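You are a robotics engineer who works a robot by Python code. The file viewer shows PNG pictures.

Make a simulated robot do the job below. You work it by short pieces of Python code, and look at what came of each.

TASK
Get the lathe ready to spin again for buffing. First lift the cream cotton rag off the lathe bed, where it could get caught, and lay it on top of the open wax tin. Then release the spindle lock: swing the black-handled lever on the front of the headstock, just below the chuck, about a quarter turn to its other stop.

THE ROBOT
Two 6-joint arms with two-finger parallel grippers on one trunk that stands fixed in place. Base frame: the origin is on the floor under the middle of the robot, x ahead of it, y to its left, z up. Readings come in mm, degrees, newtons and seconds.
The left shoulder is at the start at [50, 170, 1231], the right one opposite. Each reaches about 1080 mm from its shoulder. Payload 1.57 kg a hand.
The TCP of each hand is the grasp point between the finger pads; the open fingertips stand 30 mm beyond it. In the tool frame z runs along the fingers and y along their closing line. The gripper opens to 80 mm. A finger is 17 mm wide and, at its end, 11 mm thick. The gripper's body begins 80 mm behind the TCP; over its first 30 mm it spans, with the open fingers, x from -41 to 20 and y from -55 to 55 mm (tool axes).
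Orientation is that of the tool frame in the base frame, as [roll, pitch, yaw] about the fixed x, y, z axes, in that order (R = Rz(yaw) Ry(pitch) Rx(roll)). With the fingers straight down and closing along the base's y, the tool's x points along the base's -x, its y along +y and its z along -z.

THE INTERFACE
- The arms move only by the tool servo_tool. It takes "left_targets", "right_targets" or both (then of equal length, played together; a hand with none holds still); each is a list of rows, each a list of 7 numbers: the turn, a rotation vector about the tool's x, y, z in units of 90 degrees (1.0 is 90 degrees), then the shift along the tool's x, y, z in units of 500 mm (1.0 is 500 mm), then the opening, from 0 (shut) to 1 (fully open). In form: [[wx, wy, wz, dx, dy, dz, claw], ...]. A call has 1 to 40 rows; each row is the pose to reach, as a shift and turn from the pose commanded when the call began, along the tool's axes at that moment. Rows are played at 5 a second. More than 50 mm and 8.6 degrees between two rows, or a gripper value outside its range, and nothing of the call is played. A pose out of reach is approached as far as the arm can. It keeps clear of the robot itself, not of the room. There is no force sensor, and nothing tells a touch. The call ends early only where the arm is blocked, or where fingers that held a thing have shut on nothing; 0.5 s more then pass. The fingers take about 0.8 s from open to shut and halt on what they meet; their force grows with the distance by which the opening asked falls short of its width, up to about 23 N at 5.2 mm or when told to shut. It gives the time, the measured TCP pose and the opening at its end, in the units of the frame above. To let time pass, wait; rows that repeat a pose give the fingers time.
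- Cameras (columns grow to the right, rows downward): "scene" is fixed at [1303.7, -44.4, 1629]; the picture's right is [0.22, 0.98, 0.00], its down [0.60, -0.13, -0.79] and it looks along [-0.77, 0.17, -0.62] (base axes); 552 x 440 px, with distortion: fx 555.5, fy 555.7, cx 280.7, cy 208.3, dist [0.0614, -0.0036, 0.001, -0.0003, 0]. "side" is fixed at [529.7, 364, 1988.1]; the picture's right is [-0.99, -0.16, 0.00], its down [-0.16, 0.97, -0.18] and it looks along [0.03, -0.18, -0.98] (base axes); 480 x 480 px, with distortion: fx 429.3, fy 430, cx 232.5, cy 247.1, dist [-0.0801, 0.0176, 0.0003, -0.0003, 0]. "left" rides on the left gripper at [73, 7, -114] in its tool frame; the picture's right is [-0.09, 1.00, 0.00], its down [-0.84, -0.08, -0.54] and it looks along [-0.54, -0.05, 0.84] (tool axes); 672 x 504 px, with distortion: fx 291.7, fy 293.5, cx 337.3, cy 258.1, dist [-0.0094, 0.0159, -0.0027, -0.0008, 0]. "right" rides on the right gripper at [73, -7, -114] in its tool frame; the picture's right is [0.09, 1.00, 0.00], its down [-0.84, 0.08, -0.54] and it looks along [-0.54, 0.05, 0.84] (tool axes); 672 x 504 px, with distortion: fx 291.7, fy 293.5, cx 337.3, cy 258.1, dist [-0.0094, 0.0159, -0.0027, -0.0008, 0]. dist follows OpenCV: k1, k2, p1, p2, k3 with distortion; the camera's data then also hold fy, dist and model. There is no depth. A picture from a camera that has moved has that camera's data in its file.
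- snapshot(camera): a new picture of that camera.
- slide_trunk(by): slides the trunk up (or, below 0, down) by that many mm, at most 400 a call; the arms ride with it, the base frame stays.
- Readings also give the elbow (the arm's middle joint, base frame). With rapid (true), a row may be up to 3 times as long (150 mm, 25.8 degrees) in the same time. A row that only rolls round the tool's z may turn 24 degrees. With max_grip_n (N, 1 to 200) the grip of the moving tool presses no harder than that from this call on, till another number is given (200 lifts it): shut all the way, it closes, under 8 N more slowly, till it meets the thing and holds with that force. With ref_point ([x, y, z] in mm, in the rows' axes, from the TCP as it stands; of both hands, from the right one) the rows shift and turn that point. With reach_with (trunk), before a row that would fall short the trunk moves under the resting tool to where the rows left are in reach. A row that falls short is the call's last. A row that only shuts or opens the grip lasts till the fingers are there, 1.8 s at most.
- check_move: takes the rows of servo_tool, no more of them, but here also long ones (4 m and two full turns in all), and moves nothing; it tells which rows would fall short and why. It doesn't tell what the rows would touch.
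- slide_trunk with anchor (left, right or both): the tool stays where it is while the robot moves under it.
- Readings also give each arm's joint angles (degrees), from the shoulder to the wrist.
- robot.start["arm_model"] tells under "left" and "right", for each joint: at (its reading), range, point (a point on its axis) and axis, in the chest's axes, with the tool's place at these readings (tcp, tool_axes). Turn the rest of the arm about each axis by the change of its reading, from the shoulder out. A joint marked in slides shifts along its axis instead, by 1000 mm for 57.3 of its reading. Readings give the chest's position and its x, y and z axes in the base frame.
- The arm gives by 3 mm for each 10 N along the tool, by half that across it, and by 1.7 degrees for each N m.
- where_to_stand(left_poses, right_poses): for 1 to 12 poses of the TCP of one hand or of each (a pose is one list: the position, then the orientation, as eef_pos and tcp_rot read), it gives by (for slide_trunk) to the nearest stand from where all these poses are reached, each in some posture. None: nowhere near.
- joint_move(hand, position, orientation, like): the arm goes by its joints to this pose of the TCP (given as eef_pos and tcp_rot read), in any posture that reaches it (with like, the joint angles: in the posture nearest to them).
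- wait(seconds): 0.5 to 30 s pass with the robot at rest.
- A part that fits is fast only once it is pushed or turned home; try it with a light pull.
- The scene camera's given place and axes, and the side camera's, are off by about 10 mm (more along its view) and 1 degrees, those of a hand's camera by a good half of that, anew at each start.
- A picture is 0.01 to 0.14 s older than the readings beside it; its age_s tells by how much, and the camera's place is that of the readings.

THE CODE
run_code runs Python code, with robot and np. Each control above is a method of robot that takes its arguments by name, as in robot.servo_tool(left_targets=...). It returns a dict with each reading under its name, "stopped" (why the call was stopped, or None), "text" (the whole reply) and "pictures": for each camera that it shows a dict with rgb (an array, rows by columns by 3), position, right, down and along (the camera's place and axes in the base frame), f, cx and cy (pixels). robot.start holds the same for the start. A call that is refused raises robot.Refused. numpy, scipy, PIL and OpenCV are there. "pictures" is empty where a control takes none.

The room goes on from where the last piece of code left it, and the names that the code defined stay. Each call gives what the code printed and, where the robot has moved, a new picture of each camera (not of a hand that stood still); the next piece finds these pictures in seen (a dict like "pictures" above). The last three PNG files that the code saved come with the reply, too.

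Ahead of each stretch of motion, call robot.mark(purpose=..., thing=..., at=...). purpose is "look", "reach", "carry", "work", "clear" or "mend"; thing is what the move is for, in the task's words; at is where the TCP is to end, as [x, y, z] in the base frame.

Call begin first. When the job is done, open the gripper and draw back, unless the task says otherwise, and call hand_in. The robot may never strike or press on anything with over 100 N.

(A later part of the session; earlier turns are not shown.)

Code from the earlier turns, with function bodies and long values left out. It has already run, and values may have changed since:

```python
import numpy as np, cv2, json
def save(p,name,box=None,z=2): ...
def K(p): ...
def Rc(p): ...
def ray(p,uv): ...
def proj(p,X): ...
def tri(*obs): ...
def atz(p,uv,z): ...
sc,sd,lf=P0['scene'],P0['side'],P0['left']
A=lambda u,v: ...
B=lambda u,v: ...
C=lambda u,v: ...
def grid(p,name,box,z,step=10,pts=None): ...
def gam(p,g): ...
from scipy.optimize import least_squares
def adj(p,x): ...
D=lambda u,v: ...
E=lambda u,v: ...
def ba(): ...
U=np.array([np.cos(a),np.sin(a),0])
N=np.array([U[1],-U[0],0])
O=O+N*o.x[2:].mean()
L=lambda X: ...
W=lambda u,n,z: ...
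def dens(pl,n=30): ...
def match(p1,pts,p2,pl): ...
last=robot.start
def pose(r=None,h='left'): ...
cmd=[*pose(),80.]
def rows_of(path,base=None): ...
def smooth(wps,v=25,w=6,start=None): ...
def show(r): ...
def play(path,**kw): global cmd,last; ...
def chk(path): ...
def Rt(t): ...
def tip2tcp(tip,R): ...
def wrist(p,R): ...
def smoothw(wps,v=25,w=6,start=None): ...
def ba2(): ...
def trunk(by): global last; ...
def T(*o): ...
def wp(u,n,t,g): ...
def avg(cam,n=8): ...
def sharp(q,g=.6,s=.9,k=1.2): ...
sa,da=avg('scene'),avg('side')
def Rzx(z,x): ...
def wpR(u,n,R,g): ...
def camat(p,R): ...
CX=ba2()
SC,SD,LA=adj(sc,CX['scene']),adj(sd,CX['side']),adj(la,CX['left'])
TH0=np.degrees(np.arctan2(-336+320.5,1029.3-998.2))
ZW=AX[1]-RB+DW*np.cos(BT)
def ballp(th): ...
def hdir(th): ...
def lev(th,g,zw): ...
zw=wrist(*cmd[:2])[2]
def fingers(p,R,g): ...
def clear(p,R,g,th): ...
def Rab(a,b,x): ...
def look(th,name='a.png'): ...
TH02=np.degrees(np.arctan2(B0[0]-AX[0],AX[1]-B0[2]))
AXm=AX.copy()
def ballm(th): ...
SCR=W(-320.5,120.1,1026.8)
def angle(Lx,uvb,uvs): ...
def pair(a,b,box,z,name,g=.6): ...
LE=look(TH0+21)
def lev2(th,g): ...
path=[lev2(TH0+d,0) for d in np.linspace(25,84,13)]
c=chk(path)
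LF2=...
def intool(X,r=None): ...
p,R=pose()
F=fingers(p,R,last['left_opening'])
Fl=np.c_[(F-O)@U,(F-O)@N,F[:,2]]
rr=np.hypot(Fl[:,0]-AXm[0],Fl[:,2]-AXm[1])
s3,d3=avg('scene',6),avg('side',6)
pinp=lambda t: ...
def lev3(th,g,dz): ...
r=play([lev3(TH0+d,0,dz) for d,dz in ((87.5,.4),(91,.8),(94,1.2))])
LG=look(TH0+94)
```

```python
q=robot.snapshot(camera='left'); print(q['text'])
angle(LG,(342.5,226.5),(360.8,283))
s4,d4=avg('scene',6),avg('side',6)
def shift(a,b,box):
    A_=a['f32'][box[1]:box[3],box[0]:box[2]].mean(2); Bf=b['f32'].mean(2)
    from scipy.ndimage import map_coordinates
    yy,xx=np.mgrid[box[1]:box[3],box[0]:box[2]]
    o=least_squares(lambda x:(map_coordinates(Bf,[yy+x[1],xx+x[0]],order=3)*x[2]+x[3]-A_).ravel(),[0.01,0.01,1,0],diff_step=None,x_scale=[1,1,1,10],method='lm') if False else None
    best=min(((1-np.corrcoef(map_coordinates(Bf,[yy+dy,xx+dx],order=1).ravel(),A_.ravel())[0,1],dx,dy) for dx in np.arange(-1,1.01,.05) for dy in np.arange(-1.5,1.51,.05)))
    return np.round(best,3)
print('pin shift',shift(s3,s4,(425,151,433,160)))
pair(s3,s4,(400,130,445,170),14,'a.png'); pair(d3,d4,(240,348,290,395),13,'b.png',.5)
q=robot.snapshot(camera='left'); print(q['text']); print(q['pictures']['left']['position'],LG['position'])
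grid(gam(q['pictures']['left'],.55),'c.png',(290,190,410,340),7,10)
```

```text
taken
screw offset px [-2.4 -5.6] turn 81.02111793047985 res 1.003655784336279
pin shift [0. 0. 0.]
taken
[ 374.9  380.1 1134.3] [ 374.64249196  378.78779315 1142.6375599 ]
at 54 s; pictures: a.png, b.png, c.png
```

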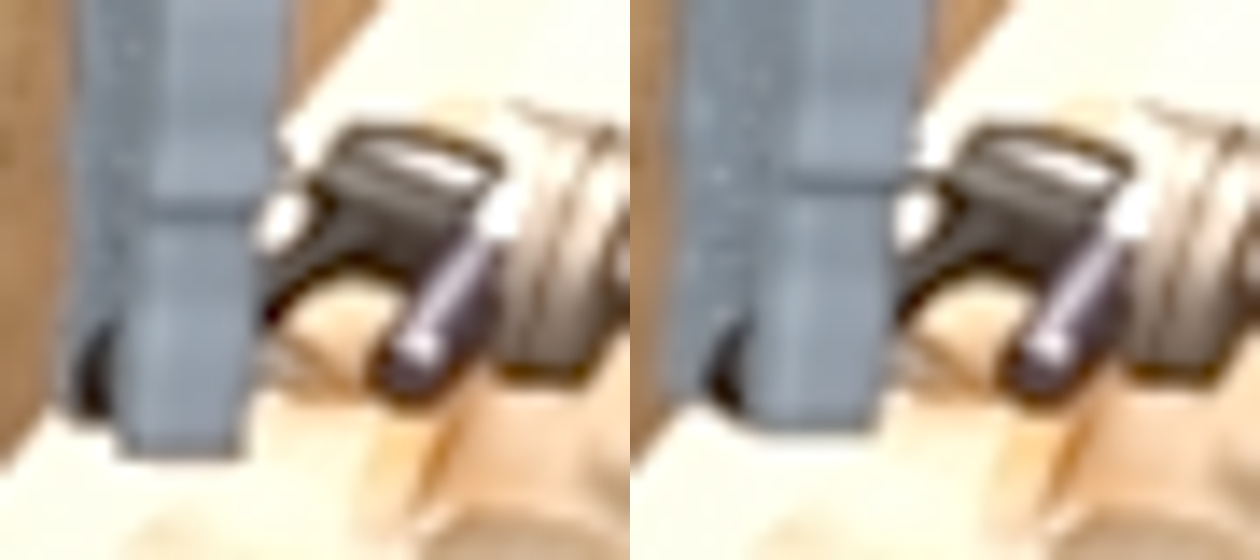

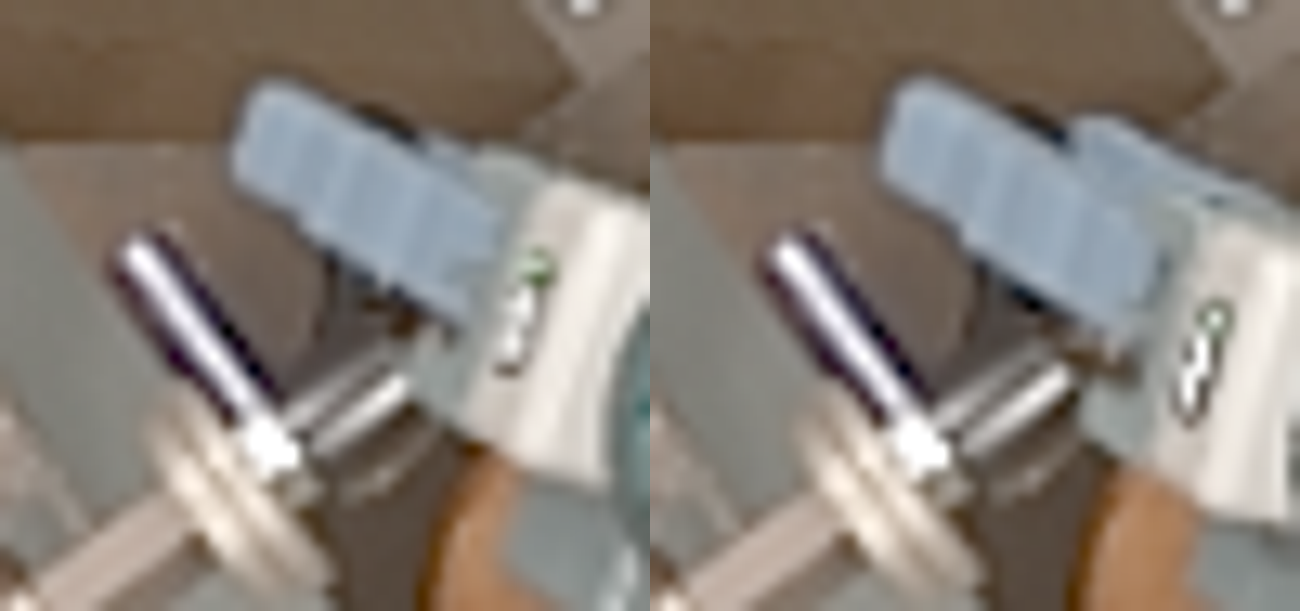

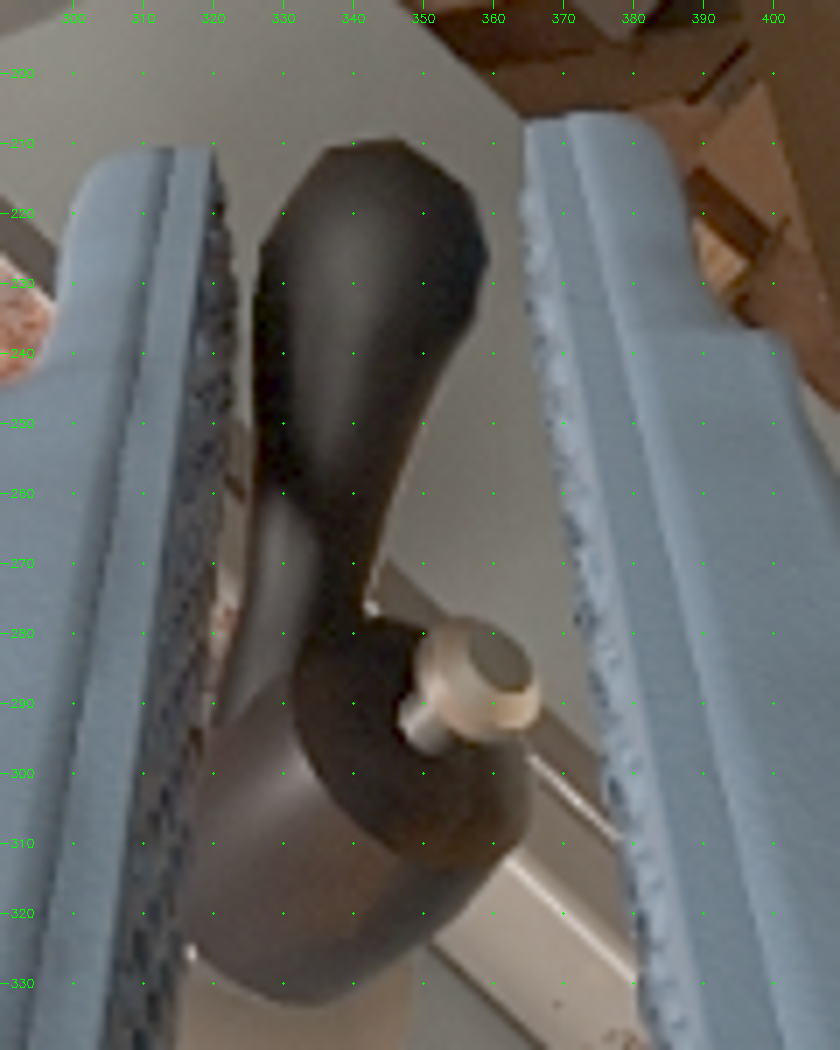

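```python
r=play([(cmd[0],cmd[1],0)],max_grip_n=16); print(r['chest axes'])
s5=avg('scene',3); print('pin shift',shift(s3,s5,(425,151,433,160)))
q=robot.snapshot(camera='left')['pictures']['left']; LH=adj(q,CX['left'])
grid(gam(q,.55),'a.png',(290,190,410,340),7,10)
```

```text
stopped None t 56.6 pos [ 434.6  437.4 1028.7] L [-302.2  132.1 1028.7] rot [-154.9, -5.0, -96.7] open 21.5 j [44.9, 0.0, 0.1, 0.8, 22.9, -78.4, 37.1] right [792.4, -168.4, 1008.1] chest [0.8, 1.3, 1227.5]
err [-6.4  3.1 -1.6] [-1.1 -0.4 -0. ]
[[1.0, 0.0001, -0.0002], [-0.0001, 1.0, -0.0015], [0.0002, 0.0015, 1.0]]
pin shift [0.001 0.    0.   ]
at 57 s; pictures: scene, side, a.png
```

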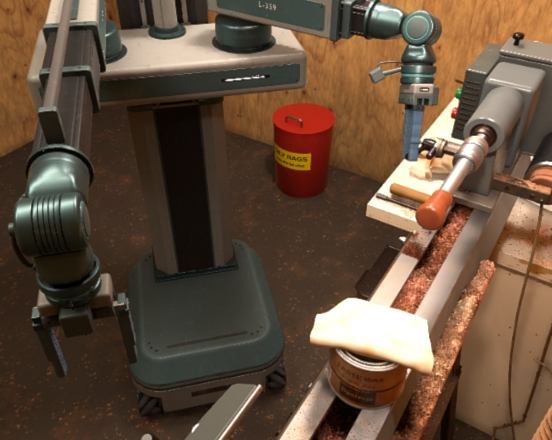

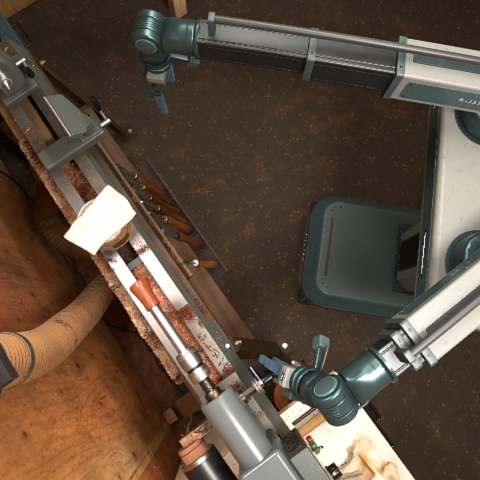

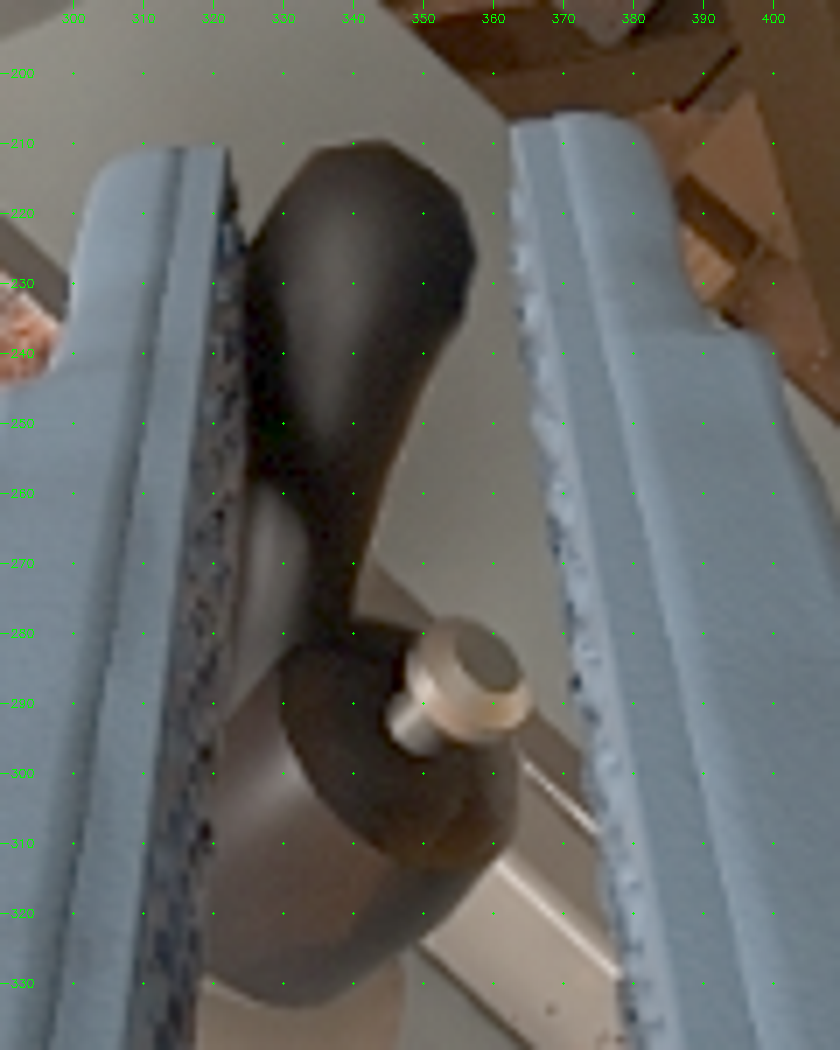

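```python
rel=lev3(TH0+81,36,0.3)
t1=L(rel[0]+rel[1].apply([0,0,30])); xh=rel[1].apply([1,0,0]); print(t1,xh@U,xh@N)
w1=wpR(t1[0]+24,t1[1]+34,Rab(-20,5,xh),40)
w2=wpR(-150,195,Rab(-4,0,xh+N),60)
path=[rel,rel,rel]+smoothw([w1,w2],v=20,w=5,start=list(rel))
path[0]=lev3(TH0+87,36,0.6); path[1]=lev3(TH0+83,36,0.4)
for q_ in path: print(L(q_[0]+q_[1].apply([0,0,30])),round(float(np.linalg.norm(fingers(*q_)-(ballm(TH02+80)+N*2),axis=1).min()-9.5),1),clear(*q_,0)[1:],np.linalg.norm(wrist(*q_[:2])[:2]-[50,170]).round())
c=chk(path)
```

```text
[-288.1  123.5  997.2] 0.5458217676292441 0.837830293372932
[-285.8  123.5 1000.1] 4.0 [13.3, 19.6] 418.0
[-287.3  123.5  998.2] 5.7 [12.8, 19.0] 418.0
[-288.1  123.5  997.2] 6.7 [12.5, 18.7] 418.0
[-284.1  130.6  996.1] 7.7 [19.3, 24.0] 417.0
[-278.7  138.9  994.9] 10.5 [27.6, 31.9] 416.0
[-271.   149.3  993.6] 18.3 [38.2, 43.0] 415.0
[-260.9  161.   991.7] 29.8 [50.9, 57.1] 414.0
[-248.2  172.2  988.3] 42.7 [65.3, 70.4] 410.0
[-232.4  182.   985.1] 56.6 [80.1, 84.6] 409.0
[-214.8  189.3  982.3] 69.3 [93.0, 97.3] 413.0
[-197.1  193.5  980.3] 79.6 [105.3, 108.2] 420.0
[-181.2  195.5  979. ] 89.2 [116.5, 118.1] 429.0
[-168.3  195.9  978.2] 97.2 [125.7, 126.5] 439.0
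[-158.3  195.6  977.7] 103.6 [133.0, 133.1] 446.0
[-150.   195.   977.3] 109.0 [139.1, 138.7] 453.0
15 every row is in reach
at 57 s; pictures: scene, side
```

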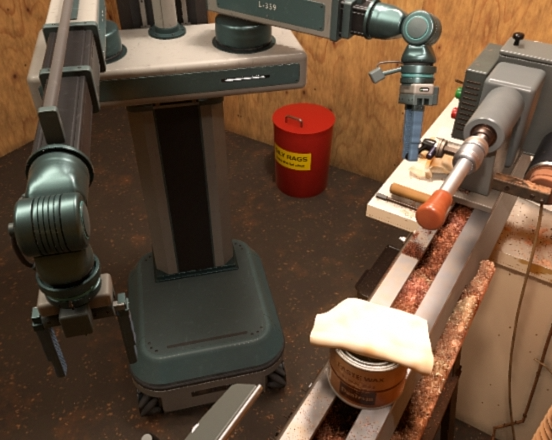

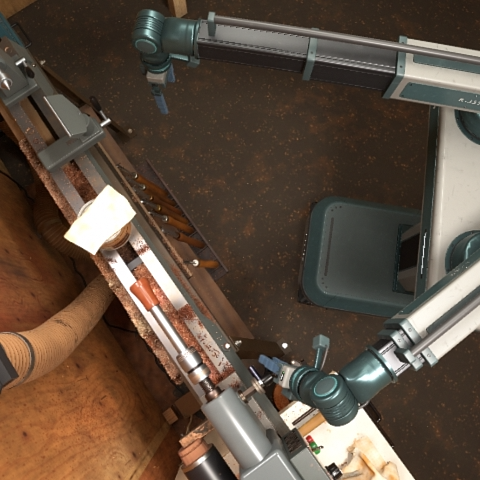

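```python
rel=lev3(TH0+84,38,0.4)
w2=wpR(-120,205,Rab(-2,0,xh+N),80)
path=[(cmd[0],cmd[1],38),lev3(TH0+89,38,0.8),rel]+smoothw([w1,w2],v=21,w=5,start=list(rel))
c=chk(path)
if 'every row' in c['text']:
    robot.mark(purpose='clear',thing='black-handled spindle lock lever',at=[float(x) for x in w2[0]])
    r=play(path,max_grip_n=200)
    s6,d6=avg('scene',4),avg('side',4); print('pin shift',shift(s3,s6,(425,151,433,160)))
    pair(sa,s6,(400,130,450,175),13,'a.png'); pair(da,d6,(240,348,290,400),13,'b.png',.5)
    sc0=dict(sc); sc0['f32']=sc['rgb'].astype(np.float32)
    pair(sc0,s6,(295,235,480,425),4,'c.png',1)
```

```text
16 left hand would fall short: row 9 (row 9: joint 2, 3 at its end (1 is at the shoulder); short by 11.0 mm and 2.0 degrees; another posture of the arm reaches the last pose; with reach_with the robot looks for a place from which the rows are in reach)
at 57 s; pictures: scene, side
```

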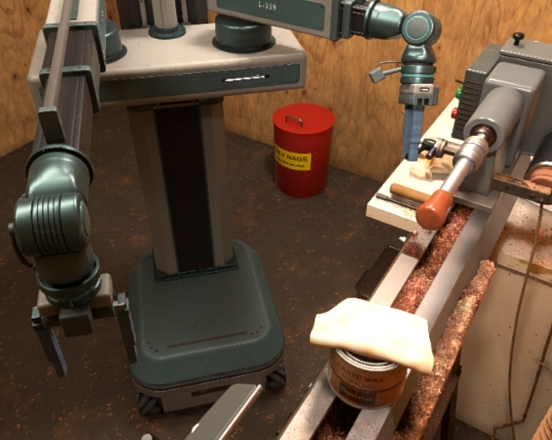

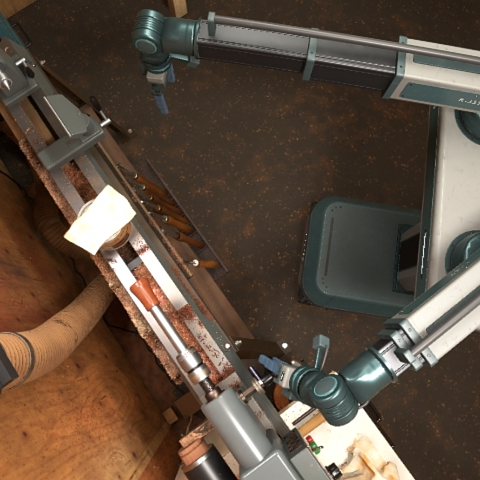

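```python
w1=wpR(t1[0]+24,t1[1]+33,Rab(-20,3,xh),40)
w2=wpR(-120,200,Rab(-2,0,xh+N),80)
path=[(cmd[0],cmd[1],38),lev3(TH0+89,38,0.8),rel]+smoothw([w1,w2],v=21,w=5,start=list(rel))
cl=[round(float(np.linalg.norm(fingers(*q_)-(ballm(TH02+80)+N*2),axis=1).min()-9.5),1) for q_ in path]; print(cl)
c=chk(path)
if 'every row' in c['text'] and min(cl[1:])>2:
    robot.mark(purpose='clear',thing='black-handled spindle lock lever',at=[float(x) for x in w2[0]])
    r=play(path,max_grip_n=200)
    s6,d6=avg('scene',4),avg('side',4); print('pin shift',shift(s3,s6,(425,151,433,160)))
    pair(sa,s6,(400,130,450,175),13,'a.png'); pair(da,d6,(240,348,290,400),13,'b.png',.5)
    sc0=dict(sc); sc0['f32']=sc['rgb'].astype(np.float32)
    pair(sc0,s6,(295,235,480,425),4,'c.png',1)
```

```text
[2.4, 4.3, 6.3, 7.5, 10.8, 18.6, 29.7, 43.1, 58.3, 73.0, 86.0, 98.3, 109.2, 118.1, 125.1, 131.1]
16 every row is in reach
stopped None t 60.7 pos [ 514.6  261.8 1007.8] L [-121.3  199.3 1007.8] rot [-177.8, -0.5, -118.3] open 80.3 j [12.0, 0.0, 1.7, 2.2, 1.9, -88.6, 49.6] right [793.7, -170.0, 1006.0] chest [2.9, 0.3, 1227.8]
err [0.3 0.7 0.9] [ 0.3 -0.1 -0.3]
pin shift [0.002 0.    0.   ]
at 61 s; pictures: scene, left, side, a.png, b.png, c.png
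```

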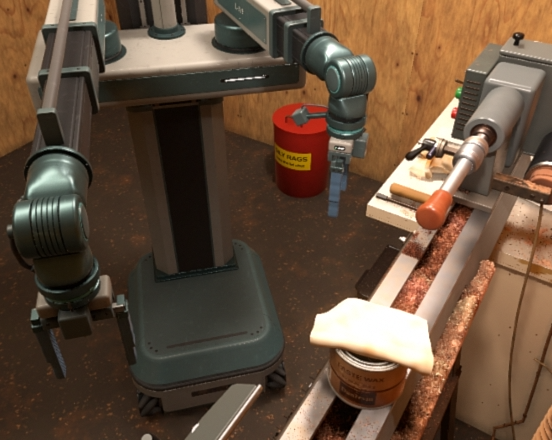

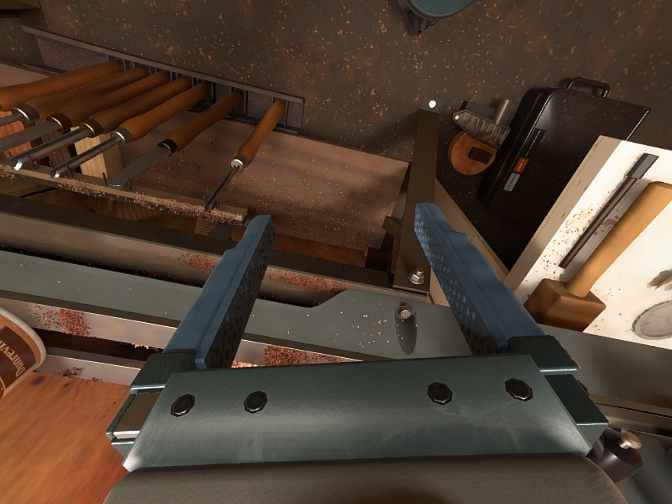

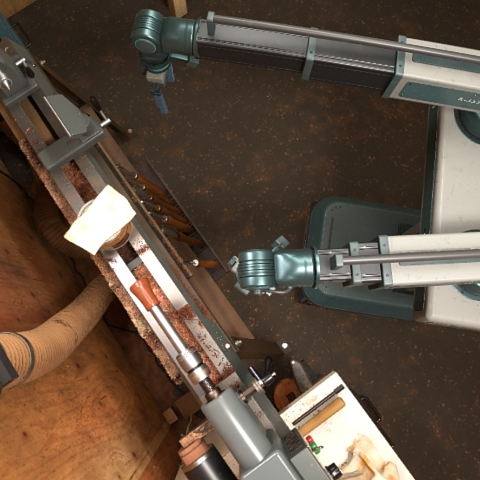

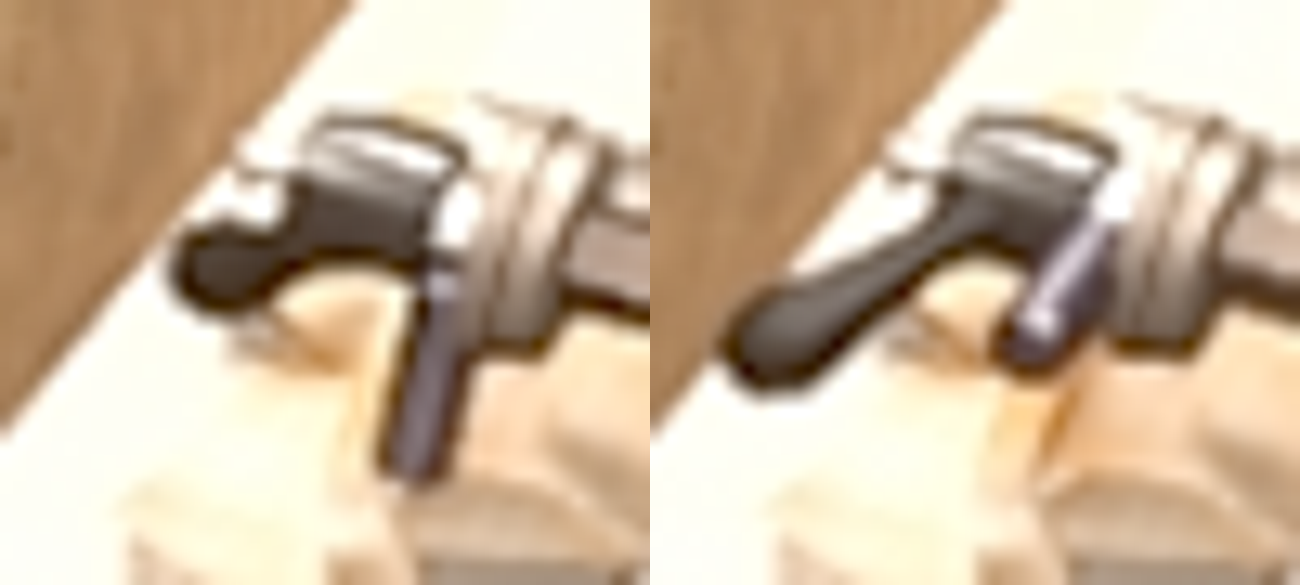

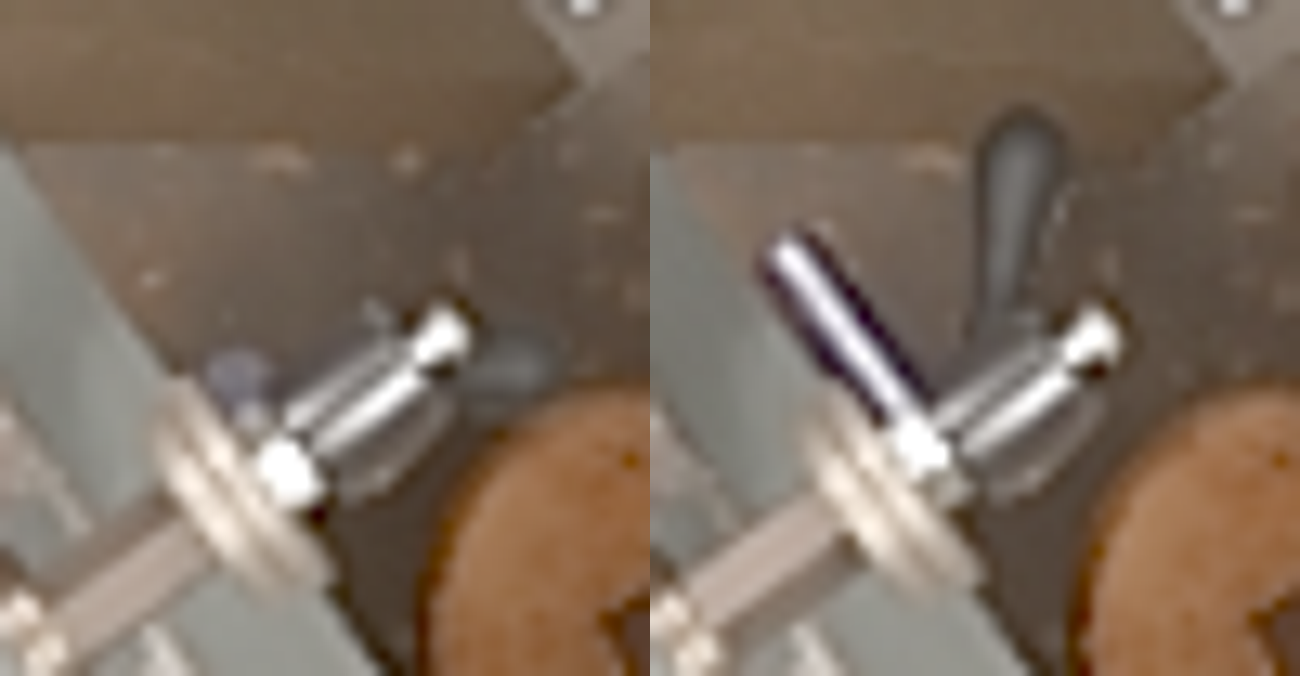

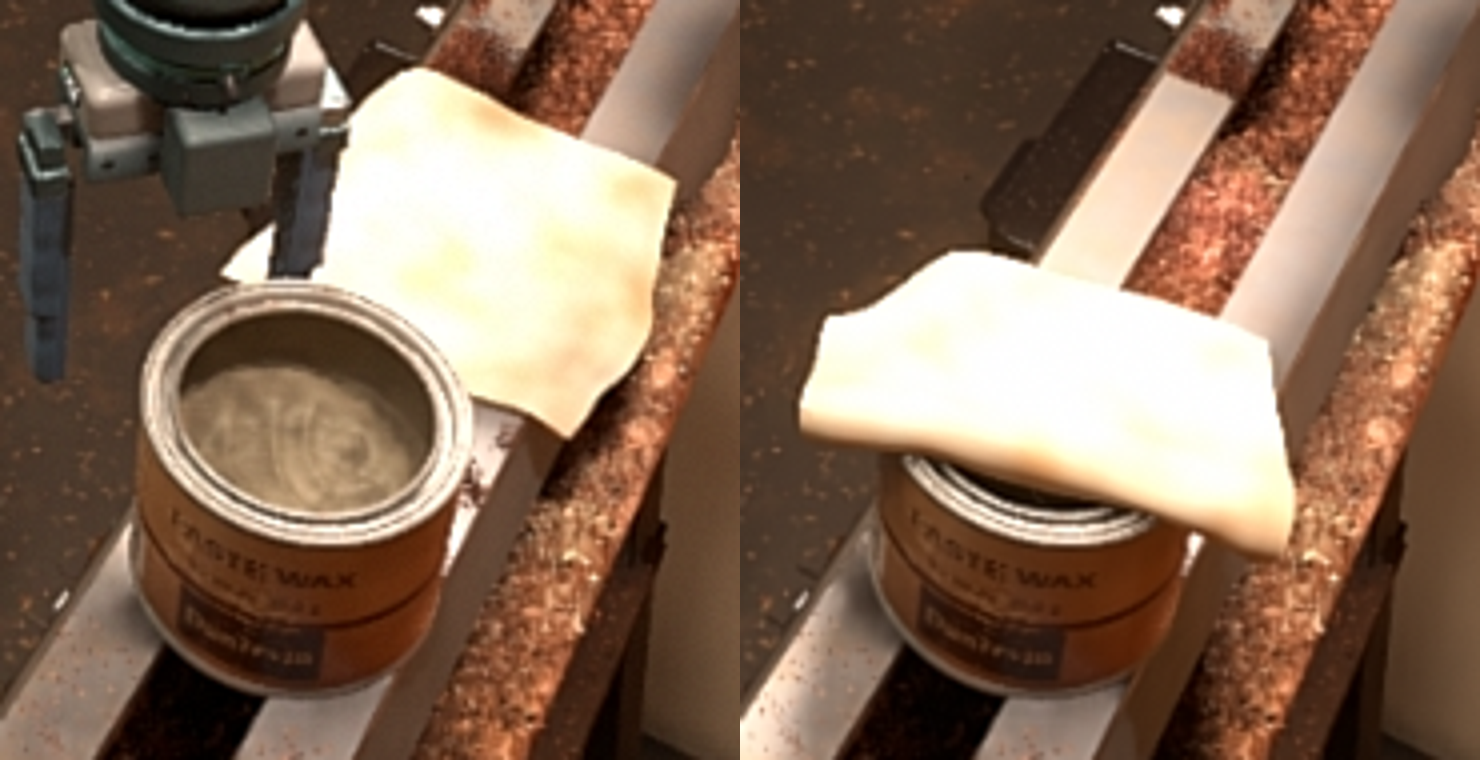

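Request:
hand_in()

```text
Handed in.
```

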